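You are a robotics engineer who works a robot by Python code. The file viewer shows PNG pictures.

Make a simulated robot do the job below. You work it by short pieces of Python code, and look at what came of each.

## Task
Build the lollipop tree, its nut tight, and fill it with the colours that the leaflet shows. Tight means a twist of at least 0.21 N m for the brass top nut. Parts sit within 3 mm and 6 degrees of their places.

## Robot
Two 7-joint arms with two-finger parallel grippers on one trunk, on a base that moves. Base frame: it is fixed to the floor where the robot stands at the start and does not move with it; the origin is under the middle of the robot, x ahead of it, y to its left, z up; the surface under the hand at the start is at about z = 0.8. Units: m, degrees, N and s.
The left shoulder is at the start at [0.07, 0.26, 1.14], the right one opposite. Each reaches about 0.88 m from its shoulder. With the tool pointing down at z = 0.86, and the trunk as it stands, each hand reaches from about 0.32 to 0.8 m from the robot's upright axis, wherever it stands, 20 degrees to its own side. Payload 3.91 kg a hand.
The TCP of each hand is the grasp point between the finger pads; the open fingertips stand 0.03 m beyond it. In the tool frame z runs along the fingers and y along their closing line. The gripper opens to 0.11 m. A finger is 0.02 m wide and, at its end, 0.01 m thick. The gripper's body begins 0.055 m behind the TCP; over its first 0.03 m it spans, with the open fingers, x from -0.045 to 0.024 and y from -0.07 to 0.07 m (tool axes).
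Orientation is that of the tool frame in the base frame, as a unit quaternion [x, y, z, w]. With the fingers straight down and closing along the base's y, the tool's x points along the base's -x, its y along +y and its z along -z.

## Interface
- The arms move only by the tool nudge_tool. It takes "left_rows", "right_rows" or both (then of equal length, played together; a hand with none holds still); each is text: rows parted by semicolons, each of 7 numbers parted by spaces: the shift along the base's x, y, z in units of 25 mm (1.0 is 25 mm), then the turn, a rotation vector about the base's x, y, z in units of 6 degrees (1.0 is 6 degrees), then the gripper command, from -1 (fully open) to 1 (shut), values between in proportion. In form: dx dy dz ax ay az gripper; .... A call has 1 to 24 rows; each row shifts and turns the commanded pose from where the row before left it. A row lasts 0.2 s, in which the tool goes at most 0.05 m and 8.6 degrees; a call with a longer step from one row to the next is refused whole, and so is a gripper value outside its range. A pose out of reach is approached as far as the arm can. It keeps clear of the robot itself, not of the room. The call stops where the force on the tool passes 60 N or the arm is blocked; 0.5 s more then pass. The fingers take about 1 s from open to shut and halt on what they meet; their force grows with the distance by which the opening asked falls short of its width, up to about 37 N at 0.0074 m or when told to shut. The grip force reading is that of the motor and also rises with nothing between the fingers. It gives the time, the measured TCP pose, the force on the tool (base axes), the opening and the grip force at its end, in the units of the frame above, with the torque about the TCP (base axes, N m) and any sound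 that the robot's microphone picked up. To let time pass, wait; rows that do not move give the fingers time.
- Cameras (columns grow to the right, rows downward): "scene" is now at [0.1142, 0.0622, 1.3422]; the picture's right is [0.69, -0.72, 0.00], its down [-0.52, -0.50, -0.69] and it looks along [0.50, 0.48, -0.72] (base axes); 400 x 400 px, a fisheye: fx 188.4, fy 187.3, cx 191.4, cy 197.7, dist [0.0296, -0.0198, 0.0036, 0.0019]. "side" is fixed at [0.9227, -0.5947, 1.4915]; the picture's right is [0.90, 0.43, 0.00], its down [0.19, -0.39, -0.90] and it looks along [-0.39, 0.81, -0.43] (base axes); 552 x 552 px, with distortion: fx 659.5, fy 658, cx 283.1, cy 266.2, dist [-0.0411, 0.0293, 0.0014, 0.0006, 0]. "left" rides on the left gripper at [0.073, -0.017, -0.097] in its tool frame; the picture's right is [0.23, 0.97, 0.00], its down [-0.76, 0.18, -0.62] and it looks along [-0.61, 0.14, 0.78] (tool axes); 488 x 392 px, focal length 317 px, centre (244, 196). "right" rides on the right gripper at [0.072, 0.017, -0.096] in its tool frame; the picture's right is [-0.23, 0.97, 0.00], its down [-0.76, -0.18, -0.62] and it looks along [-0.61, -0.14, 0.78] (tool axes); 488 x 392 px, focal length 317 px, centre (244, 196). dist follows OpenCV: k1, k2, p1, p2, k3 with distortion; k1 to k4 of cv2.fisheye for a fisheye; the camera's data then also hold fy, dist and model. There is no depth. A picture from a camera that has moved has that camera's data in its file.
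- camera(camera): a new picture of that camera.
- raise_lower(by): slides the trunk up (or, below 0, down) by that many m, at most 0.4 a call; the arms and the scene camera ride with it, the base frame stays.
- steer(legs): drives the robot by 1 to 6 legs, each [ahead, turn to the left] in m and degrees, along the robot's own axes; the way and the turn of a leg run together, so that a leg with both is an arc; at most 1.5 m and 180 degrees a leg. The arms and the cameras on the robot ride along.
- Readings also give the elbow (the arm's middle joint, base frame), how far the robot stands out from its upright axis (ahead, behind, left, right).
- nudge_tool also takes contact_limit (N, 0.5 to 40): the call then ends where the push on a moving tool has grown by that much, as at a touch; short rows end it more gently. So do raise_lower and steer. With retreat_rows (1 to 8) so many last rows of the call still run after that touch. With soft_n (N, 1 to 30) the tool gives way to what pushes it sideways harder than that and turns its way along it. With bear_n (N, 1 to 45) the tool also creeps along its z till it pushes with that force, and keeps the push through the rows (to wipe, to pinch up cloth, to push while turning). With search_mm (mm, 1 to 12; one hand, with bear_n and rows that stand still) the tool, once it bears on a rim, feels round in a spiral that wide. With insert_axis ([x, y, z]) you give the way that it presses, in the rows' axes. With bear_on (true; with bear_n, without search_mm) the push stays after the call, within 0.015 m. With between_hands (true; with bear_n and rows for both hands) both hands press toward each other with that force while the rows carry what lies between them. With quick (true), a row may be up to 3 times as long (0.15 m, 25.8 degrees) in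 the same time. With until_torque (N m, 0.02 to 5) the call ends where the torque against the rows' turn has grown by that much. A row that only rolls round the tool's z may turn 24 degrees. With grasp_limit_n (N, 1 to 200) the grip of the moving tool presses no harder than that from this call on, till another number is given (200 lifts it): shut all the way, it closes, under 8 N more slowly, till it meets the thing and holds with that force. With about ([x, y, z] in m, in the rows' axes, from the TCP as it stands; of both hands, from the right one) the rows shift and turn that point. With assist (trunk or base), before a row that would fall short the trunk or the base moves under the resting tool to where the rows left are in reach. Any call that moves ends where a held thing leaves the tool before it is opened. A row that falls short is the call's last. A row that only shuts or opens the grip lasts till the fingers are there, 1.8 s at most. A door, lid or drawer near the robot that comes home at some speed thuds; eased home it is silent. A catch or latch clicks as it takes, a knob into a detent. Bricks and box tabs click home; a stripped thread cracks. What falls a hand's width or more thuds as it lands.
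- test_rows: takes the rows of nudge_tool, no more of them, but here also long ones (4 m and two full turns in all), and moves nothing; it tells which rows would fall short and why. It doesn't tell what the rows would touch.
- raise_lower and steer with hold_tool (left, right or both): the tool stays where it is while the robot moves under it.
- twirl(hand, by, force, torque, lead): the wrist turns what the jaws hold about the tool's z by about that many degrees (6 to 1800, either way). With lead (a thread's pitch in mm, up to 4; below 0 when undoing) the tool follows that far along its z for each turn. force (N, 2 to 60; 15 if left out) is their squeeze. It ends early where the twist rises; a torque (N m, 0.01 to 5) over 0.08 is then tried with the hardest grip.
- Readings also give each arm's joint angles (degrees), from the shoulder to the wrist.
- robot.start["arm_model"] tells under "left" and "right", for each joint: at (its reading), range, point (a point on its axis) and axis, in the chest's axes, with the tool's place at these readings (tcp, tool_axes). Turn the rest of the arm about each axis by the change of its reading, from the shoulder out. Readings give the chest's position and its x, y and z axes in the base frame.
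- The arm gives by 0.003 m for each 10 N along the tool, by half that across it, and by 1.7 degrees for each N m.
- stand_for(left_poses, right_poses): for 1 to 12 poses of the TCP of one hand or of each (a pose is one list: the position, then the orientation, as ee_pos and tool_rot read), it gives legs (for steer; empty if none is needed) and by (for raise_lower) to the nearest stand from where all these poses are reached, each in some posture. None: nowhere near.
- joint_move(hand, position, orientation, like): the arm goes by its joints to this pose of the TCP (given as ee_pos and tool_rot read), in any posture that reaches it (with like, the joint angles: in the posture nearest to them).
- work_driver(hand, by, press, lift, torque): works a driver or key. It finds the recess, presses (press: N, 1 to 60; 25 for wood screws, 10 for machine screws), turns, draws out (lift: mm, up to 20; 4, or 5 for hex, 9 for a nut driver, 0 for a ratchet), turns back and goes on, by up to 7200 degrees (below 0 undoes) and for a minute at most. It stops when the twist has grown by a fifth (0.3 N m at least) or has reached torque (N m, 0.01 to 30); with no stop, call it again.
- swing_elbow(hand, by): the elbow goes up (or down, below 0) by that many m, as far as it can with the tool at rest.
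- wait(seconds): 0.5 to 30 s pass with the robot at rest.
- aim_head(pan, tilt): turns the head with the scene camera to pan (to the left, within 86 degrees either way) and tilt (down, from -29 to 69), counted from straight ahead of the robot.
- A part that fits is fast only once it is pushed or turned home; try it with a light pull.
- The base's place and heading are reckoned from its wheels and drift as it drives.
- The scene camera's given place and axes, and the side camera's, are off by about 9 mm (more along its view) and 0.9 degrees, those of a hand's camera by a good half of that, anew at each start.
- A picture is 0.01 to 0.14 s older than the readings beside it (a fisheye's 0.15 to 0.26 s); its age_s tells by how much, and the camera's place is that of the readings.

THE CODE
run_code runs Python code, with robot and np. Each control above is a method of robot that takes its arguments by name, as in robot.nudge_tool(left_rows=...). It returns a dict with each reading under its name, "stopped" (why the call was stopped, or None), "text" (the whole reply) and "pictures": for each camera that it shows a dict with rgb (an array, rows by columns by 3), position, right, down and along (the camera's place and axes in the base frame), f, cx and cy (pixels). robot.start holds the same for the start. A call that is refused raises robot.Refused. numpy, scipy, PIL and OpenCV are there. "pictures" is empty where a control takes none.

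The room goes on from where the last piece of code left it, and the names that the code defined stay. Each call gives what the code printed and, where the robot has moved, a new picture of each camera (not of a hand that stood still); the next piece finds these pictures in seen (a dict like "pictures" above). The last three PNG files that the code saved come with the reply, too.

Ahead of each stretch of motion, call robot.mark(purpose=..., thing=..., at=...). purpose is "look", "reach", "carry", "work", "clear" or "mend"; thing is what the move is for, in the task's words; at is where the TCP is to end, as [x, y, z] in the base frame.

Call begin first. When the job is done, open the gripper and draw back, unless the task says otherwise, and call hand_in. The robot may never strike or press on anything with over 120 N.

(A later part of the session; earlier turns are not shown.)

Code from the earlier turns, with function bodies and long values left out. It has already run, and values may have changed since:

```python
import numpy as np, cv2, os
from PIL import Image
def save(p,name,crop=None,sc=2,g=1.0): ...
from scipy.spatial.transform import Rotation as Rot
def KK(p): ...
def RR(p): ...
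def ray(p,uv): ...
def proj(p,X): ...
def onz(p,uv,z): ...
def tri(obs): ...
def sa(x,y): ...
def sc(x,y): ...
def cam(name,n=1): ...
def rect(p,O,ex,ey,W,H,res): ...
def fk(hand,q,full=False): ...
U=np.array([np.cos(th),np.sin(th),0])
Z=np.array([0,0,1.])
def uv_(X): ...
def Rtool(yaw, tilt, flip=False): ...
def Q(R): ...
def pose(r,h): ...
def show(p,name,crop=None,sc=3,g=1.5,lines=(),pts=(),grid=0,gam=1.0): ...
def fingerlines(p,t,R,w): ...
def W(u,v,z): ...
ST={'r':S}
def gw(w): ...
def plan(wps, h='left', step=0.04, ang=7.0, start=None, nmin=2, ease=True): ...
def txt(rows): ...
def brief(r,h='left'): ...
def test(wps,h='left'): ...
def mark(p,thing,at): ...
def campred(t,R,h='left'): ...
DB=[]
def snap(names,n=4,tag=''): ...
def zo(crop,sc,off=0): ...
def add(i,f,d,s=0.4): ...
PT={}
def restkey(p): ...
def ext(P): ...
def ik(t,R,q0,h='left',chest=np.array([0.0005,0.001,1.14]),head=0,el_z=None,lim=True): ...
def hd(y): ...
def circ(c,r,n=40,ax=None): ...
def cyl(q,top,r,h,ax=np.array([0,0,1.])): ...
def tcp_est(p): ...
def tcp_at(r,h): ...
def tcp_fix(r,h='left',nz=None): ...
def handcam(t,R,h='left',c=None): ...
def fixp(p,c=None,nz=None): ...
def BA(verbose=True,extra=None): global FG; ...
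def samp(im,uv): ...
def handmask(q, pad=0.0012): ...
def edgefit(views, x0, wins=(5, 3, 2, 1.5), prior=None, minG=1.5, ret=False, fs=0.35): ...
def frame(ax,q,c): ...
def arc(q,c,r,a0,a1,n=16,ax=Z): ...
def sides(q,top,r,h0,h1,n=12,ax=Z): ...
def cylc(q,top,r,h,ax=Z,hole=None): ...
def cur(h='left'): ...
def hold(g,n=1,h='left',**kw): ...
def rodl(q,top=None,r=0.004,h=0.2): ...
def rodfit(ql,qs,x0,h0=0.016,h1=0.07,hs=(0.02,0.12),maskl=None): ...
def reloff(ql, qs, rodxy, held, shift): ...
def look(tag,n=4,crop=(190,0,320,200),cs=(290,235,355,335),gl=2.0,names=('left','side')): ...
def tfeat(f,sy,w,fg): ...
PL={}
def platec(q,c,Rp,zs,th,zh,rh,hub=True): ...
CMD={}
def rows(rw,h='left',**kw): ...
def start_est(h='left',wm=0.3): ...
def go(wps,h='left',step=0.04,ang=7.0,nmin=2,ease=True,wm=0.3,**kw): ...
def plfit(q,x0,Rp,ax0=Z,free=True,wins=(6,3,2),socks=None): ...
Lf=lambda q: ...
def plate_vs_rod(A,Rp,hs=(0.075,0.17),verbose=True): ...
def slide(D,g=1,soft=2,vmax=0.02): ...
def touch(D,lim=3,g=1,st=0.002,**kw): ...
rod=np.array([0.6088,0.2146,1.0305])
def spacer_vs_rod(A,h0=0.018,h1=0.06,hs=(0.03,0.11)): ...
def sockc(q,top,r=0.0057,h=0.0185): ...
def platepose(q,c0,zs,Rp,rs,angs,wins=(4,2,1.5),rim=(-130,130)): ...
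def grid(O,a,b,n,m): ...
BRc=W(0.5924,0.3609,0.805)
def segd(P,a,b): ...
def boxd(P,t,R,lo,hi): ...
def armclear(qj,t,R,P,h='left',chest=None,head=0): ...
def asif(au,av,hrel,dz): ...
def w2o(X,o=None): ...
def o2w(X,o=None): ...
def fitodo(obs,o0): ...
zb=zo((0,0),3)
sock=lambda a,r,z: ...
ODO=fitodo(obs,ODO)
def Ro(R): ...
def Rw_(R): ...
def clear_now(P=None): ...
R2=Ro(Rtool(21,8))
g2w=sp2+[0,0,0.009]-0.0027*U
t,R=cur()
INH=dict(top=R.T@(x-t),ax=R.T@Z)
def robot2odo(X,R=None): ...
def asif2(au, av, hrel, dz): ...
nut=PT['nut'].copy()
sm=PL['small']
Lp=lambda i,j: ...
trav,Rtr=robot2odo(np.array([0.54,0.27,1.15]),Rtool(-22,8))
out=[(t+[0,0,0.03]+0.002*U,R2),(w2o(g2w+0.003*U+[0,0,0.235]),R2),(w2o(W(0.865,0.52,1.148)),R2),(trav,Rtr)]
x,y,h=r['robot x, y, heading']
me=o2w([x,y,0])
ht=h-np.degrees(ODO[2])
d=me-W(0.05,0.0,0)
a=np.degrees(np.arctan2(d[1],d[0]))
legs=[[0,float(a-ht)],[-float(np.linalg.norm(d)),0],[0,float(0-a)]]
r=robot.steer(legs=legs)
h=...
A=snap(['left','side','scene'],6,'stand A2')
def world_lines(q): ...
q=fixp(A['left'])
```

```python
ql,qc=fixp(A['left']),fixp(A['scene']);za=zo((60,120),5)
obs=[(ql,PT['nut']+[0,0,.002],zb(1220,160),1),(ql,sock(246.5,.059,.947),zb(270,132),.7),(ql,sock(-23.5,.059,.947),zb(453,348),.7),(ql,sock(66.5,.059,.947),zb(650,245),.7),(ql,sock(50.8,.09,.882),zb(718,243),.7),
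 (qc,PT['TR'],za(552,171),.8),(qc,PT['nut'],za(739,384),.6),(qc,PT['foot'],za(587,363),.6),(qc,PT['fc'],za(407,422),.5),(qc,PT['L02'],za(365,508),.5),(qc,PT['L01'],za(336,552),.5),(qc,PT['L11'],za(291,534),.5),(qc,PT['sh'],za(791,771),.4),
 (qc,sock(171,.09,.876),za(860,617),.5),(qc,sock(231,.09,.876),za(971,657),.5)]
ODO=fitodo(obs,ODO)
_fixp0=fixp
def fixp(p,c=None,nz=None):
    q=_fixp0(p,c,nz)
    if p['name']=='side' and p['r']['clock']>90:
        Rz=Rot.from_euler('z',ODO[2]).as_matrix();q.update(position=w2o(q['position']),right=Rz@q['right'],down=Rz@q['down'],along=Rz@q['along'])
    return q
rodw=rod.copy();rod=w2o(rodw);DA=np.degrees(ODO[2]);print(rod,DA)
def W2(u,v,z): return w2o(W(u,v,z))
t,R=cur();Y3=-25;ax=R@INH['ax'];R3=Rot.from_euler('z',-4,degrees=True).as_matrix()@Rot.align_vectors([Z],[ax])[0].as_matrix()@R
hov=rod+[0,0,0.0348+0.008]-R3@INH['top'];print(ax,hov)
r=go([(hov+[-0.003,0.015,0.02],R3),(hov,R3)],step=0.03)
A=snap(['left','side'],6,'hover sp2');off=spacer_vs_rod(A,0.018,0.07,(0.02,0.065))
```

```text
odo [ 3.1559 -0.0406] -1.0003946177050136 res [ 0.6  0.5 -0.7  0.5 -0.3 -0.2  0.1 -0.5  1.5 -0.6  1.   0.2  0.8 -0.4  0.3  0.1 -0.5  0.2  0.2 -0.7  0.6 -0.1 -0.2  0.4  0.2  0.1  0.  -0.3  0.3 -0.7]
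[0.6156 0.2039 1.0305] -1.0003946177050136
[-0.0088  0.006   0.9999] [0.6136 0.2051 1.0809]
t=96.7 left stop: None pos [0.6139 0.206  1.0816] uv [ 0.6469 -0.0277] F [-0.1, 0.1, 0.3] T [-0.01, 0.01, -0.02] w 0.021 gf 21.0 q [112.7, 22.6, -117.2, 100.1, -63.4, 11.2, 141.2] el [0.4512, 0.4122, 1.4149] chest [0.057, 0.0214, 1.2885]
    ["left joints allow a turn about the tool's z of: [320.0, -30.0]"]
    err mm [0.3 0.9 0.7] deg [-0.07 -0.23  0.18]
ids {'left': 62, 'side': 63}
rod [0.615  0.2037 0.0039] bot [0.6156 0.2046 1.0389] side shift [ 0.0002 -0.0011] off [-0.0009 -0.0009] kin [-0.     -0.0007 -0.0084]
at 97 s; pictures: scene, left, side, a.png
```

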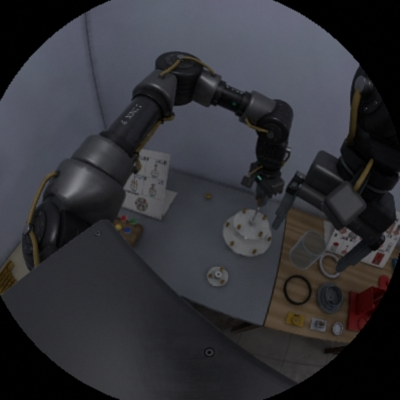

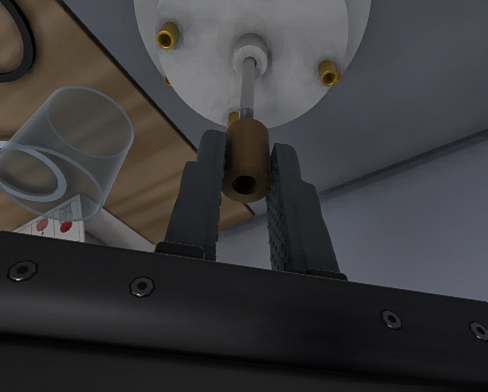

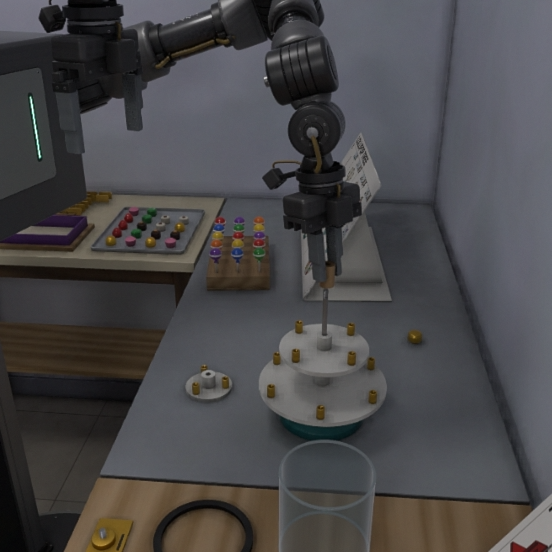

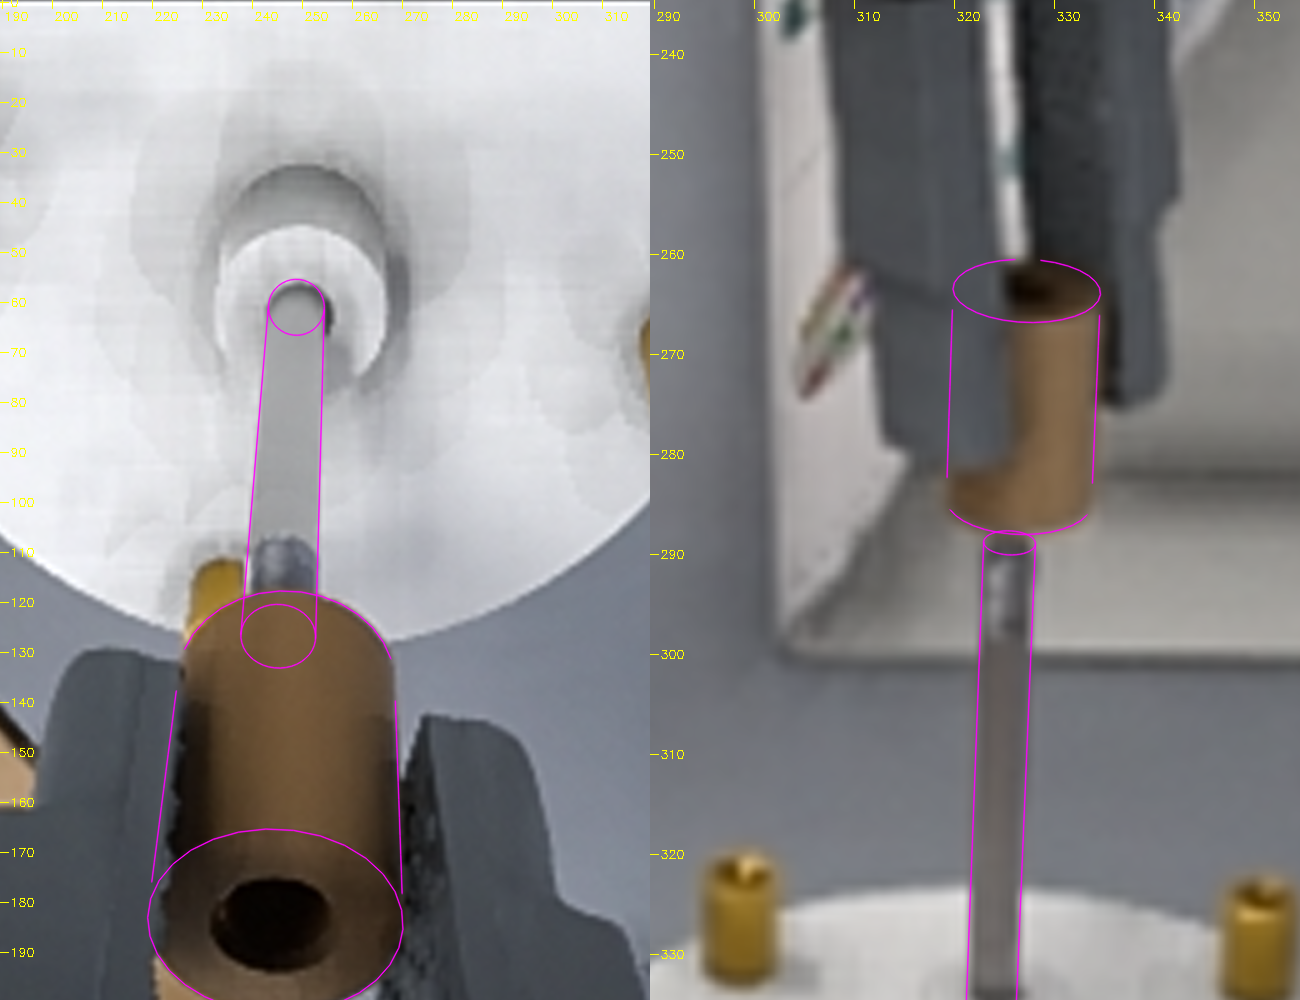

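```python
rw=np.array([[off[0],off[1],-0.003,0,0,0,1]]+[[0,0,-0.004,0,0,0,1]]*4);rw[:,:3]/=0.025
r=rows(rw,contact_limit=3)
assert not r['stopped']
t,R=cur();b=(t+R@INH['top'])[2]-0.0348
r=slide(b-0.9515-0.005)
t,R=cur();print('bottom',t+R@INH['top']-[0,0,.0348])
assert not r['stopped'] and np.hypot(*r['left_contact_force'][:2])<3
r=touch(0.012);t,R=cur();print('bottom',t+R@INH['top']-[0,0,.0348])
A=look('sp2 seated',crop=(100,20,400,260),cs=(270,240,380,380))
```

```text
t=98.7 left stop: None pos [0.6119 0.2034 1.062 ] uv [ 0.6441 -0.0294] F [-0.5, 2.7, -1.6] T [0.12, 0.0, -0.01] w 0.021 gf 21.4 q [110.6, 22.3, -117.4, 100.1, -62.7, 9.2, 141.4] el [0.4574, 0.4097, 1.3984] chest [0.0572, 0.0214, 1.2885]
    ["left joints allow a turn about the tool's z of: [320.0, -30.0]"]
t=100.2 left stop: None pos [0.6135 0.2045 1.0008] uv [ 0.646  -0.0289] F [-0.2, 3.5, 0.7] T [0.1, 0.02, 0.01] w 0.021 gf 20.9 q [103.3, 21.8, -118.8, 98.1, -59.8, 2.9, 139.8] el [0.4744, 0.4043, 1.3564] chest [0.0571, 0.0216, 1.2885]
    ["left joints allow a turn about the tool's z of: [320.0, -30.0]"]
bottom [0.6155 0.2033 0.9584]
Traceback (most recent call last):
  File "code56", line 7, in <module>
    assert not r['stopped'] and np.hypot(*r['left_contact_force'][:2])<3
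           ^^^^^^^^^^^^^^^^^^^^^^^^^^^^^^^^^^^^^^^^^^^^^^^^^^^^^^^^^^^^^
AssertionError
at 100 s; pictures: scene, left, side
```

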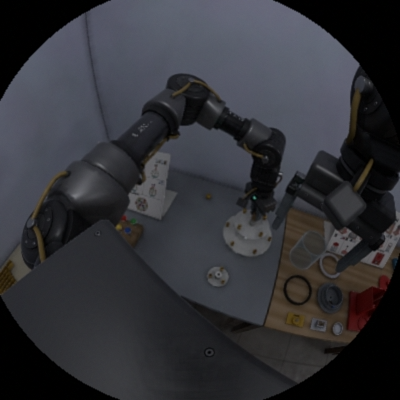

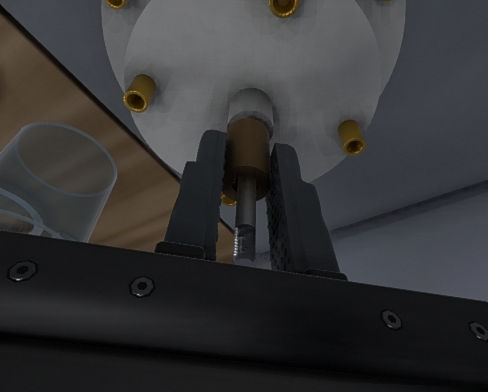

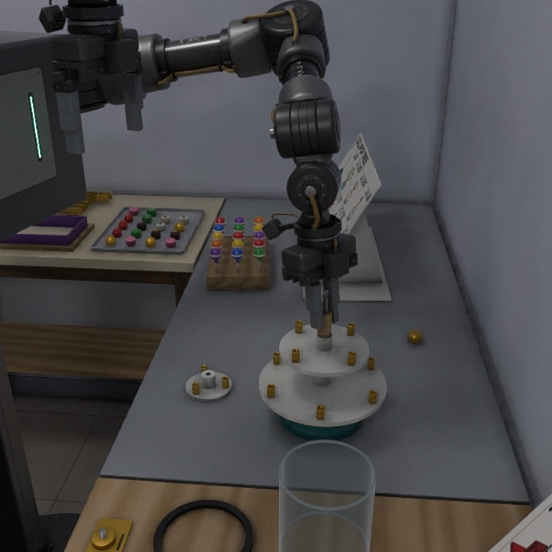

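```python
rw=np.array([[0,0.001,-0.002,0,0,0,1]]);rw[:,:3]/=0.025
r=rows(rw)
r=touch(0.010);t,R=cur();print('bottom',t+R@INH['top']-[0,0,.0348])
A=look('sp2 seated',crop=(100,20,400,260),cs=(270,240,380,380))
def shift_px(p1,p2,box):
    a=p1['rgb'][box[1]:box[3],box[0]:box[2]].mean(2).astype(np.float32);b=p2['rgb'][box[1]:box[3],box[0]:box[2]].mean(2).astype(np.float32)
    M=np.eye(2,3,dtype=np.float32);cc,M=cv2.findTransformECC(a,b,M,cv2.MOTION_TRANSLATION);return M[:,2],round(cc,3)
print('base shift px',shift_px(DB[5],A['side'],(275,427,370,441)),'big plate',shift_px(DB[60],A['side'],(255,380,392,428)))
```

```text
t=100.7 left stop: None pos [0.612  0.2039 0.9988] uv [ 0.6444 -0.029 ] F [0.0, 2.4, 1.9] T [0.04, 0.0, 0.03] w 0.021 gf 21.5 q [103.1, 21.9, -118.8, 98.1, -59.6, 2.7, 139.7] el [0.4726, 0.4043, 1.3557] chest [0.0571, 0.0215, 1.2885]
    ["left joints allow a turn about the tool's z of: [320.0, -30.0]"]
t=101.9 left stop: stopped in row 4 (left hand): the force on the tool changed by as much as was asked; the commanded pose now lies on the row's line, as far along as the tool got pos [0.6121 0.2045 0.9963] uv [ 0.6447 -0.0284] F [0.6, 2.9, 1.4] T [0.09, 0.0, 0.0] w 0.021 gf 21.5 q [102.6, 21.7, -118.8, 97.8, -59.6, 2.4, 139.6] el [0.4735, 0.4065, 1.3558] chest [0.0569, 0.0218, 1.2885]
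    ["left joints allow a turn about the tool's z of: [320.0, -40.0]", "stopped in row 4 (left hand): the force on the tool changed by as much as was asked; the commanded pose now lies on the row's line, as far along as the tool got"]
bottom [0.6141 0.2033 0.9539]
ids {'left': 64, 'side': 65}
base shift px (array([-1.0245, -0.5612], dtype=float32), 0.884) big plate (array([-0.0111,  0.0125], dtype=float32), 0.999)
at 102 s; pictures: scene, left, side
```

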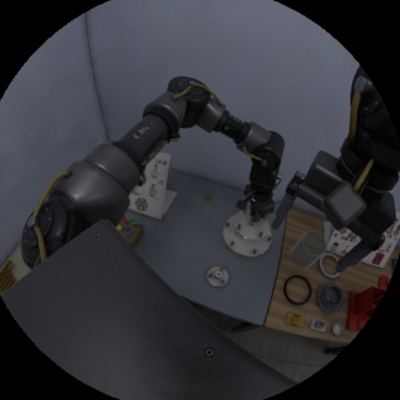

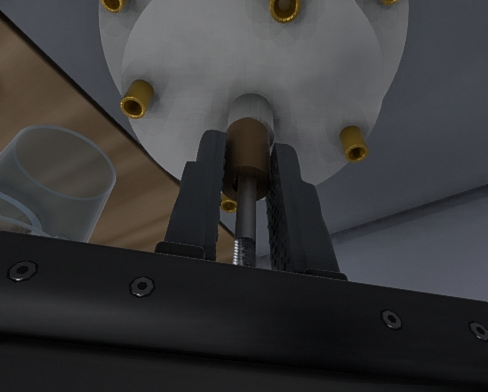

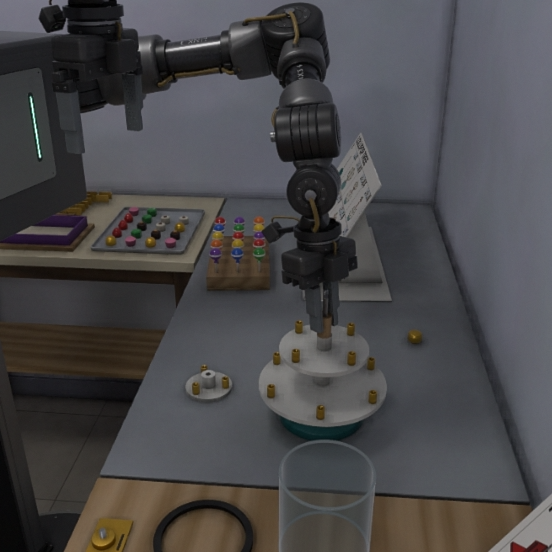

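```python
SM=w2o(np.r_[sm[:2],0.83]);YS=-44+DA;Rs_=Rtool(YS,0)
gs=SM+[0,0,0.011]-0.0035*hd(YS);pre=gs+[0.003,0,0.04]
t,R=cur();back=t-0.045*hd(-24)+[0,0,0.012]
path=[(back,R),(np.r_[SM[:2]+[0.055,0.012],0.97],Rtool(-38,2)),(pre,Rs_,gw(0.036))]
test(path+[(gs,Rs_)])
mark('clear','third spacer',back)
r=hold(gw(0.042),1)
mark('reach','small plate',gs)
r=go(path)
A=snap(['left','side'],4,'pre small');q=fixp(A['left'])
def smfit(q,c0,a0,ax0=Z,wins=(6,3,2),free=False):
    def mdl(x,q):
        ax=Rot.from_rotvec([x[4],x[5],0]).apply(ax0) if free else ax0
        Ra=Rot.align_vectors([ax],[Z])[0];c=x[:3]
        L=cylc(q,c,0.012,0.023,ax,hole=0.0045)+[arc(q,c-0.023*ax,0.0402,-178,178,70,ax)]
        for k in range(3):
            s=c-0.0045*ax+Ra.apply(0.030*hd(a0+120*k+x[3]*100));L+=[arc(q,s,0.0057,-170,170,16,ax)]
        return L
    x,inf=edgefit([(q,mdl,handmask(q),1)],[*c0,0]+([0,0] if free else []),wins=wins)
    return x[:3],a0+x[3]*100,(Rot.from_rotvec([x[4],x[5],0]).apply(ax0) if free else ax0),inf,mdl(x,q)
c,ang,ax,inf,L=smfit(q,SM,16+DA);print(c,SM,ang,inf['mad'],inf['sd'])
a=show(q,None,(130,20,370,220),5,2,L,[inf['E'][0]],grid=20);b=show(A['side'],None,(280,270,370,370),10,1.6,grid=10)
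Image.fromarray(np.hstack([a,b])).save('a.png')
```

```text
every row is in reach
t=103.2 left stop: None pos [0.6124 0.2048 0.9959] uv [ 0.6451 -0.0283] F [0.1, 0.1, -0.1] T [0.01, -0.04, 0.0] w 0.0417 gf 0.2 q [102.6, 21.8, -118.8, 97.8, -59.5, 2.4, 139.4] el [0.4697, 0.4096, 1.3545] chest [0.057, 0.0212, 1.2885]
    ["left joints allow a turn about the tool's z of: [320.0, -40.0]"]
t=105.1 left stop: None pos [0.4131 0.1878 0.8783] uv [0.453  0.0273] F [-0.2, -0.9, -0.6] T [-0.02, 0.02, 0.0] w 0.036 gf 0.1 q [88.3, 17.0, -124.8, 123.6, -60.3, -19.9, 145.2] el [0.4838, 0.3787, 1.2621] chest [0.057, 0.0215, 1.2882]
    ["left joints allow a turn about the tool's z of: [320.0, -20.0]"]
    err mm [-1.4  1.5 -2.7] deg [ 0.04  0.11 -0.03]
ids {'left': 66, 'side': 67}
[0.4126 0.1845 0.829 ] [0.414  0.1838 0.83  ] 17.94435087374343 0.10886268926898543 [0.0001 0.     0.0001 0.0028]
at 105 s; pictures: scene, left, side
```

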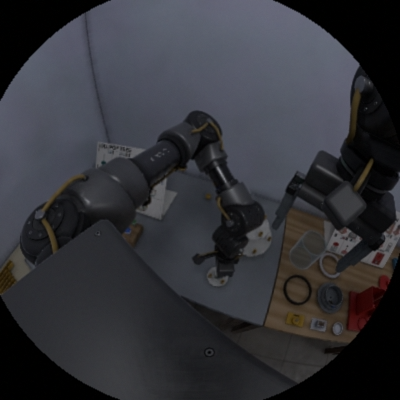

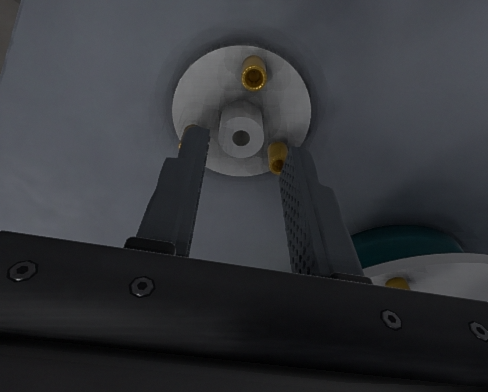

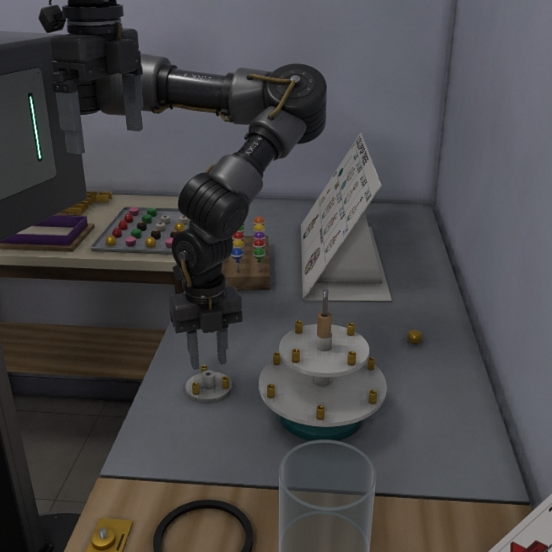

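```python
YS=ang-60;Rs_=Rtool(YS,0);gs=c+[0,0,0.012]-0.004*hd(YS)
r=go([(gs+[0,0,0.02],Rs_),(gs,Rs_)],step=0.012)
A=snap(['left'],4,'at small');q=fixp(A['left']);t,R=cur()
c,ang,ax,inf,L=smfit(q,c,ang);rel=(c-t)@np.array([hd(YS),hd(YS+90),Z]).T;print(c,ang,inf['mad'],rel)
show(q,'a.png',(130,60,370,260),5,2,L,[inf['E'][0]],grid=20)
```

```text
t=106.5 left stop: None pos [0.4098 0.1854 0.84  ] uv [0.449  0.0262] F [-0.9, -0.2, 0.2] T [-0.01, 0.0, -0.05] w 0.036 gf 0.1 q [81.1, 18.0, -123.2, 118.7, -61.3, -23.8, 143.4] el [0.476, 0.382, 1.2159] chest [0.0571, 0.0213, 1.2887]
    ["left joints allow a turn about the tool's z of: [320.0, -30.0]"]
    err mm [ 0.2 -1.8 -1. ] deg [-0.02  0.25 -0.25]
ids {'left': 68}
[0.4136 0.183  0.8296] 15.925235166794202 0.16159724428233527 [ 0.0049  0.0011 -0.0107]
at 106 s; pictures: scene, left, side, a.png
```

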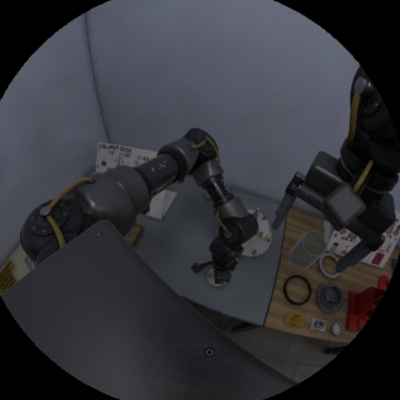

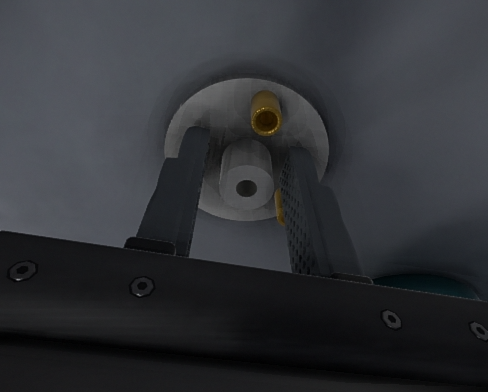

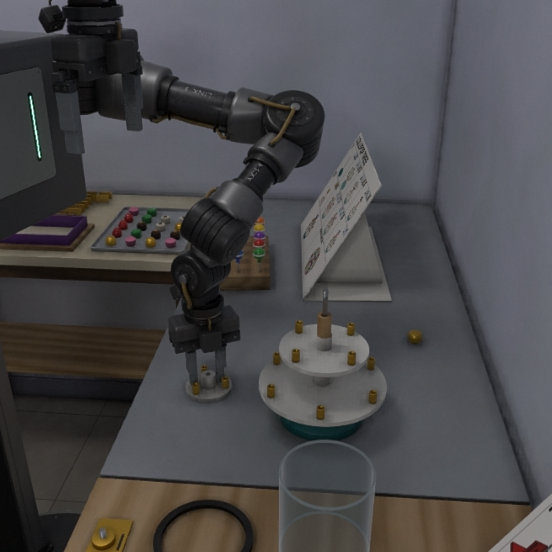

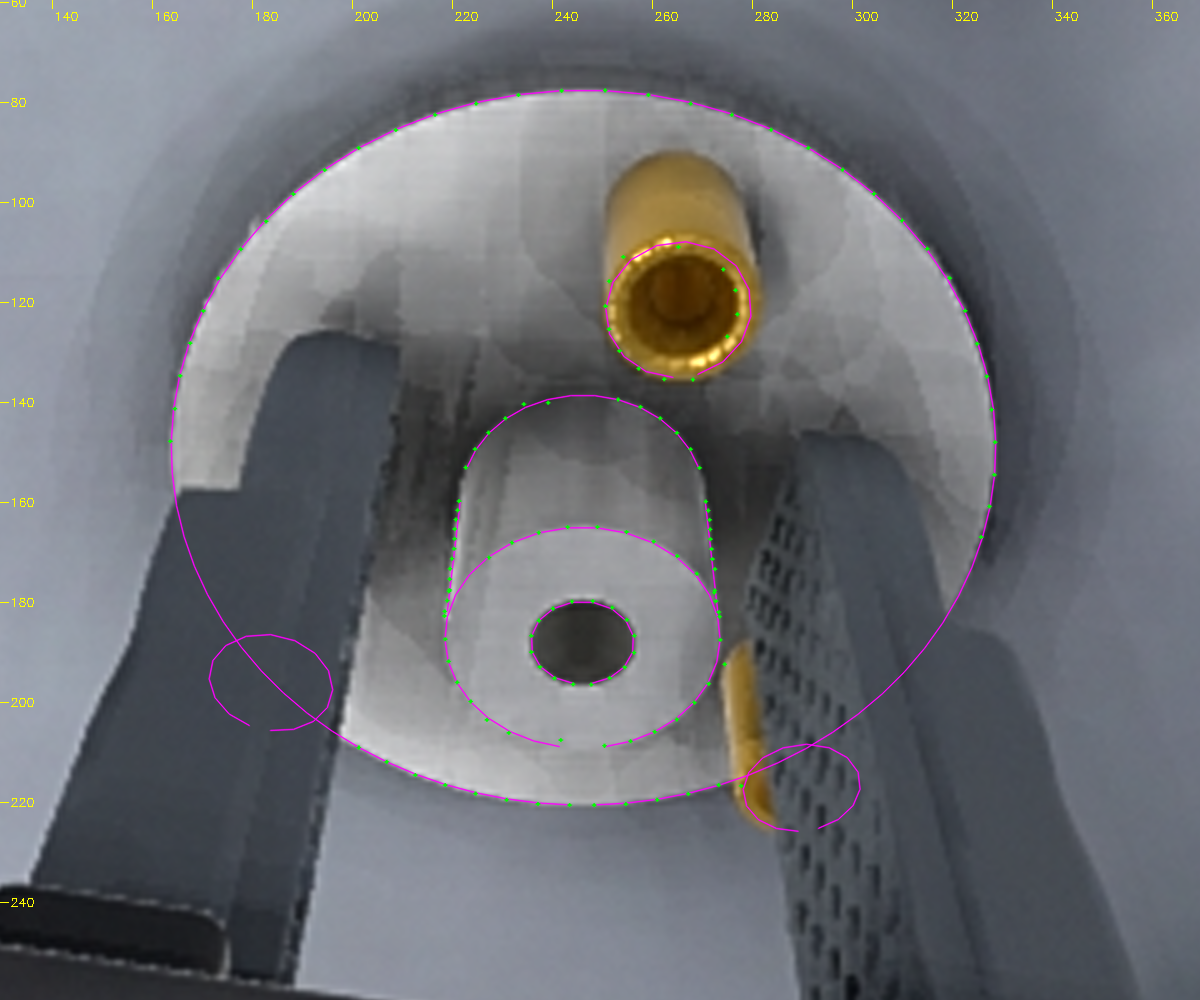

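```python
r=hold(1,1,grasp_limit_n=25)
A=snap(['left'],4,'grip small');q=fixp(A['left']);t,R=cur()
c,ang,ax,inf,L=smfit(q,c,ang);rel=(c-t)@np.array([hd(YS),hd(YS+90),Z]).T;print(c,ang,inf['mad'],rel)
INH=dict(top=R.T@(c-t),ax=R.T@Z);ang_in=ang-YS
rod=np.array([0.6155,0.2041,1.0305])
YS2=20.2-0.5*(ang+15.2)+YS;Rs2=Rtool(YS2,0);print(YS2)
hov=rod+[0,0,0.0295+0.006]-Rs2@INH['top'];e=(hov-t)*[1,1,0];e/=np.linalg.norm(e);hz=hov*[1,1,0]
path=[(t+[0,0,0.03]+0.002*e,Rs_),(hz-0.165*e+[0,0,0.97],Rs_),(hz-0.10*e+[0,0,1.075],Rs2),(hov-0.035*e+[0,0,0.014],Rs2),(hov,Rs2)]
test(path)
mark('carry','small plate',hov-[0,0,0.05])
r=go(path,step=0.035)
A=snap(['left','side'],6,'hover small')
def small_vs_rod(A):
    t,R=cur();q=fixp(A['left']);qs=fixp(A['side']);yaw=np.degrees(np.arctan2(-R[1,0],-R[0,0]))
    c,ang,ax,inf,L=smfit(q,t+R@INH['top'],yaw+ang_in,R@INH['ax'],free=True)
    def m(x,q):
        cc=c+x[0]*q['right']+x[1]*Z-0.023*ax
        return [arc(q,cc,x[2],-110,-60,20,ax),arc(q,cc,x[2],60,110,20,ax),arc(q,cc,x[2],-60,60,25,ax)]
    xs,i2=edgefit([(qs,m,None,1)],[0,0,0.0402],wins=(4,2))
    xr,i3=edgefit([(qs,lambda x,q:sides(q,rod+x[0]*q['right'],x[1],0.022,0.036,20),None,1)],[0,0.004],wins=(3,2))
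    xh,i4=edgefit([(q,lambda x,q:[arc(q,np.r_[x[:2],0.9285],0.0704,-178,178,120)],handmask(q),1)],rod[:2],wins=(4,2))
    b=c-0.0295*ax;d=rod-b;sr=qs['right'];so=d@sr+xr[0]-xs[0]
    print('kin off',(d*1000).round(1),'mid plate seen - bottom',((xh-b[:2])*1000).round(1),i4['n'],'side-right kin %.1f seen %.1f'%(d@sr*1000,so*1000),'tilt',np.degrees(ax[:2]).round(2),'ang',ang)
    a=show(q,None,(100,0,400,240),3.75,2,L+[arc(q,np.r_[xh,0.9285],0.0704,-178,178,120)],[i4['E'][0]],grid=20);b=show(qs,None,(280,250,370,350),9,1.6,m(xs,qs),[i3['E'][0]],grid=10)
    Image.fromarray(np.hstack([a,b])).save('a.png');return d,so
d,so=small_vs_rod(A)
```

```text
t=107.6 left stop: None pos [0.4095 0.1849 0.8399] uv [0.4486 0.0259] F [0.2, -0.2, 0.1] T [0.02, 0.05, 0.03] w 0.0228 gf 22.2 q [81.1, 18.0, -123.1, 118.7, -61.3, -23.9, 143.4] el [0.4785, 0.3832, 1.2141] chest [0.057, 0.021, 1.2888]
    ["left joints allow a turn about the tool's z of: [320.0, -30.0]"]
ids {'left': 69}
[0.4124 0.1816 0.8295] 16.66604400758383 0.11780929510884647 [ 0.0049 -0.0001 -0.0107]
-37.788671130048485
every row is in reach
t=110.6 left stop: None pos [0.6122 0.2066 1.0788] uv [ 0.6456 -0.0265] F [0.1, -0.6, -0.4] T [0.01, 0.02, -0.01] w 0.0228 gf 21.7 q [112.4, 18.2, -119.1, 92.9, -67.1, 20.3, 123.9] el [0.4647, 0.3822, 1.4152] chest [0.055, 0.0214, 1.2881]
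    ["left joints allow a turn about the tool's z of: [300.0, -50.0]"]
    err mm [ 0.5 -0.5  2.1] deg [-0.07  0.15 -0.28]
ids {'left': 70, 'side': 71}
kin off [-0.2  0.7 -8. ] mid plate seen - bottom [ 0.7 -0.3] [54] side-right kin 0.0 seen 0.6 tilt [0.02 0.29] ang 19.591385350527272
at 111 s; pictures: scene, left, side, a.png
```

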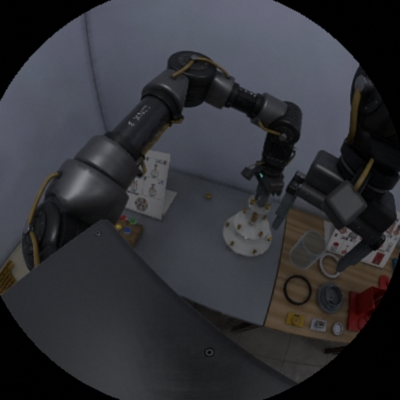

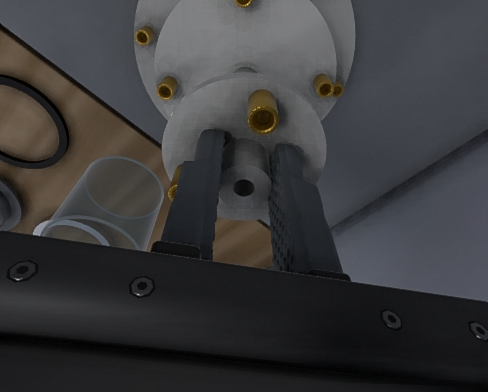

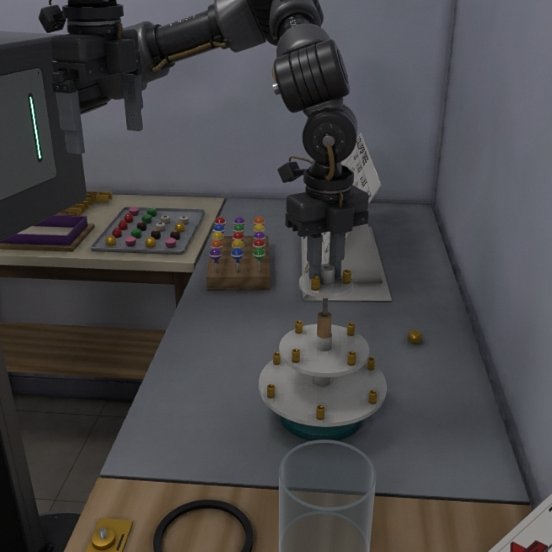

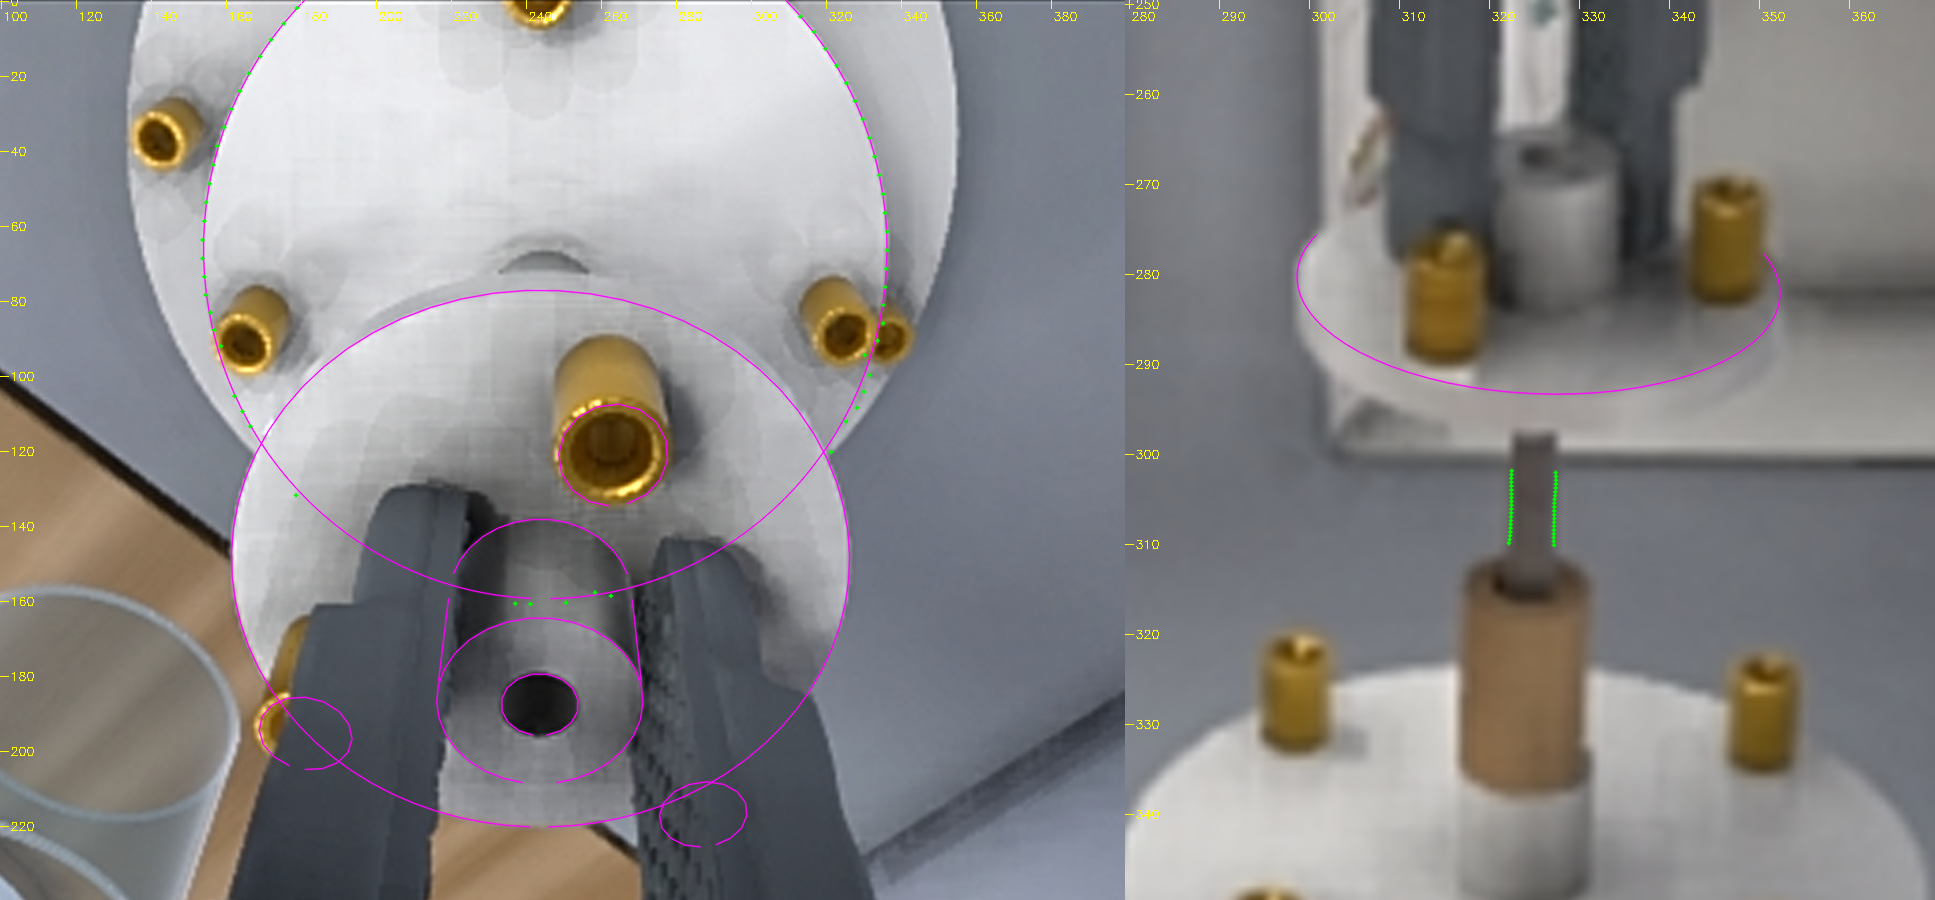

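```python
rw=np.array([[0.0005,0.0002,-0.003,0,0,0,1]]+[[0,0,-0.003,0,0,0,1]]*4+[[0,0,-0.005,0,0,0,1]]*6+[[0,0,-0.002,0,0,0,1]]*7);rw[:,:3]/=0.025
r=rows(rw,contact_limit=4);t,R=cur();print('bottom',t+R@INH['top']-[0,0,.0295])
A=look('small seated',crop=(130,40,370,260),cs=(280,260,370,370))
```

```text
t=114.4 left stop: stopped in row 16 (left hand): the force on the tool changed by as much as was asked; the commanded pose now lies on the row's line, as far along as the tool got pos [0.6115 0.2076 1.0281] uv [ 0.6453 -0.0253] F [0.3, -0.6, 0.5] T [-0.01, 0.03, 0.05] w 0.0228 gf 21.8 q [106.7, 18.1, -119.9, 91.9, -64.9, 15.3, 123.6] el [0.4765, 0.3822, 1.3807] chest [0.0552, 0.0212, 1.288]
    ["left joints allow a turn about the tool's z of: [300.0, -50.0]", "stopped in row 16 (left hand): the force on the tool changed by as much as was asked; the commanded pose now lies on the row's line, as far along as the tool got"]
bottom [0.6153 0.2045 0.9879]
ids {'left': 72, 'side': 73}
at 114 s; pictures: scene, left, side, a.png
```

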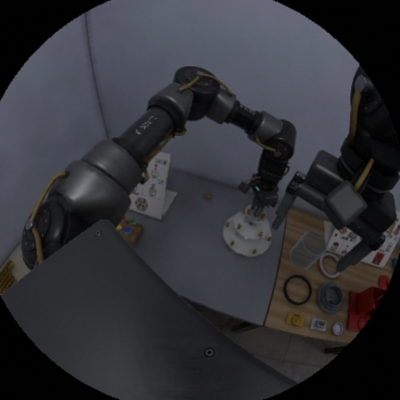

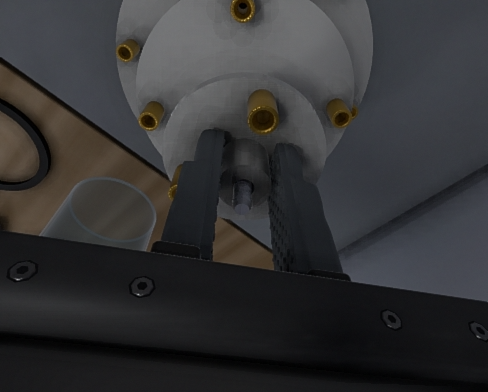

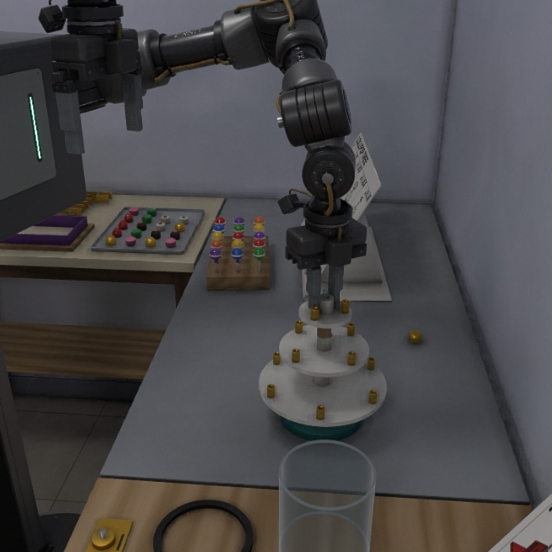

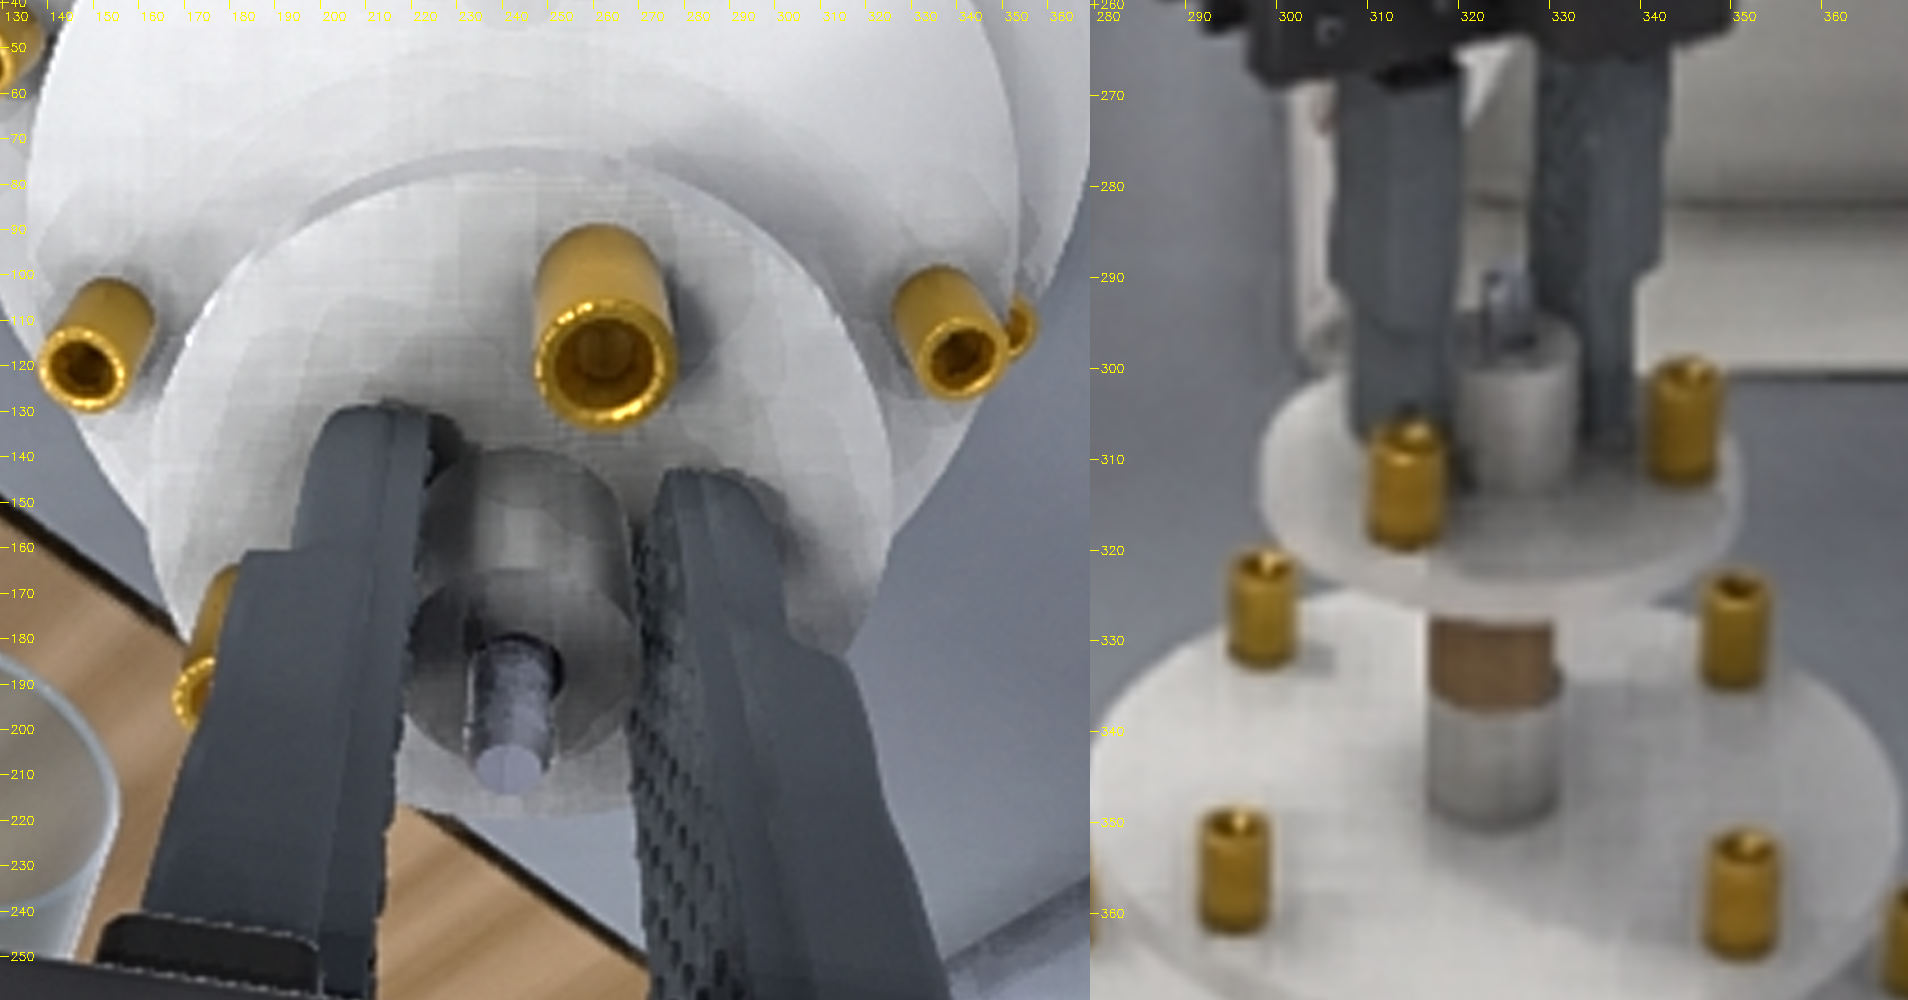

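```python
def nutc(q,b,r,h0,h1,rn=None,ax=Z):
    L=sides(q,b+h1*ax,r,0.001,h1-h0-0.001,8,ax)+[arc(q,b+h0*ax,r,-70,70,14,ax)]
    return L
vs=[(fixp(DB[i]),lambda x,q:nutc(q,np.r_[x[:2],0.8005],x[2],x[3],0.015),None,1) for i in (32,35,21)]
x,inf=edgefit(vs,[*PT['nut'][:2],0.014,0.005],wins=(4,2));print(x,inf['mad']);nutw=np.r_[x[:2],0.8005];RN=x[2]
ims=[]
for i,cr in [(35,(55,100,135,170)),(21,(365,205,411,245))]:
    q=fixp(DB[i]);L=[proj(q,circ(nutw+[0,0,h],rr)) for h,rr in [(0,0.008),(0.005,RN),(0.016,RN),(0.021,0.009)]]
    ims.append(show(q,None,cr,800/(cr[3]-cr[1]),2.5,L,grid=10))
h=min(len(a) for a in ims);Image.fromarray(np.hstack([a[:h] for a in ims])).save('a.png')
NUT=w2o(nutw);YN=-25;Rn=Rtool(YN,0);gn=NUT+[0,0,0.0345];t,R=cur()
path=[(t+[0,0,0.04],R),(t+[0.02,0.05,0.05],R),(gn+[-0.01,-0.04,0.15],Rn),(gn+[0,0,0.035],Rn)]
test(path+[(gn,Rn)]);print(uv_(nutw))
```

```text
[0.6888 0.4975 0.0134 0.0043] 0.2514029823749091
every row is in reach
[0.8214 0.2176 0.8005]
at 114 s; pictures: scene, side, a.png
```

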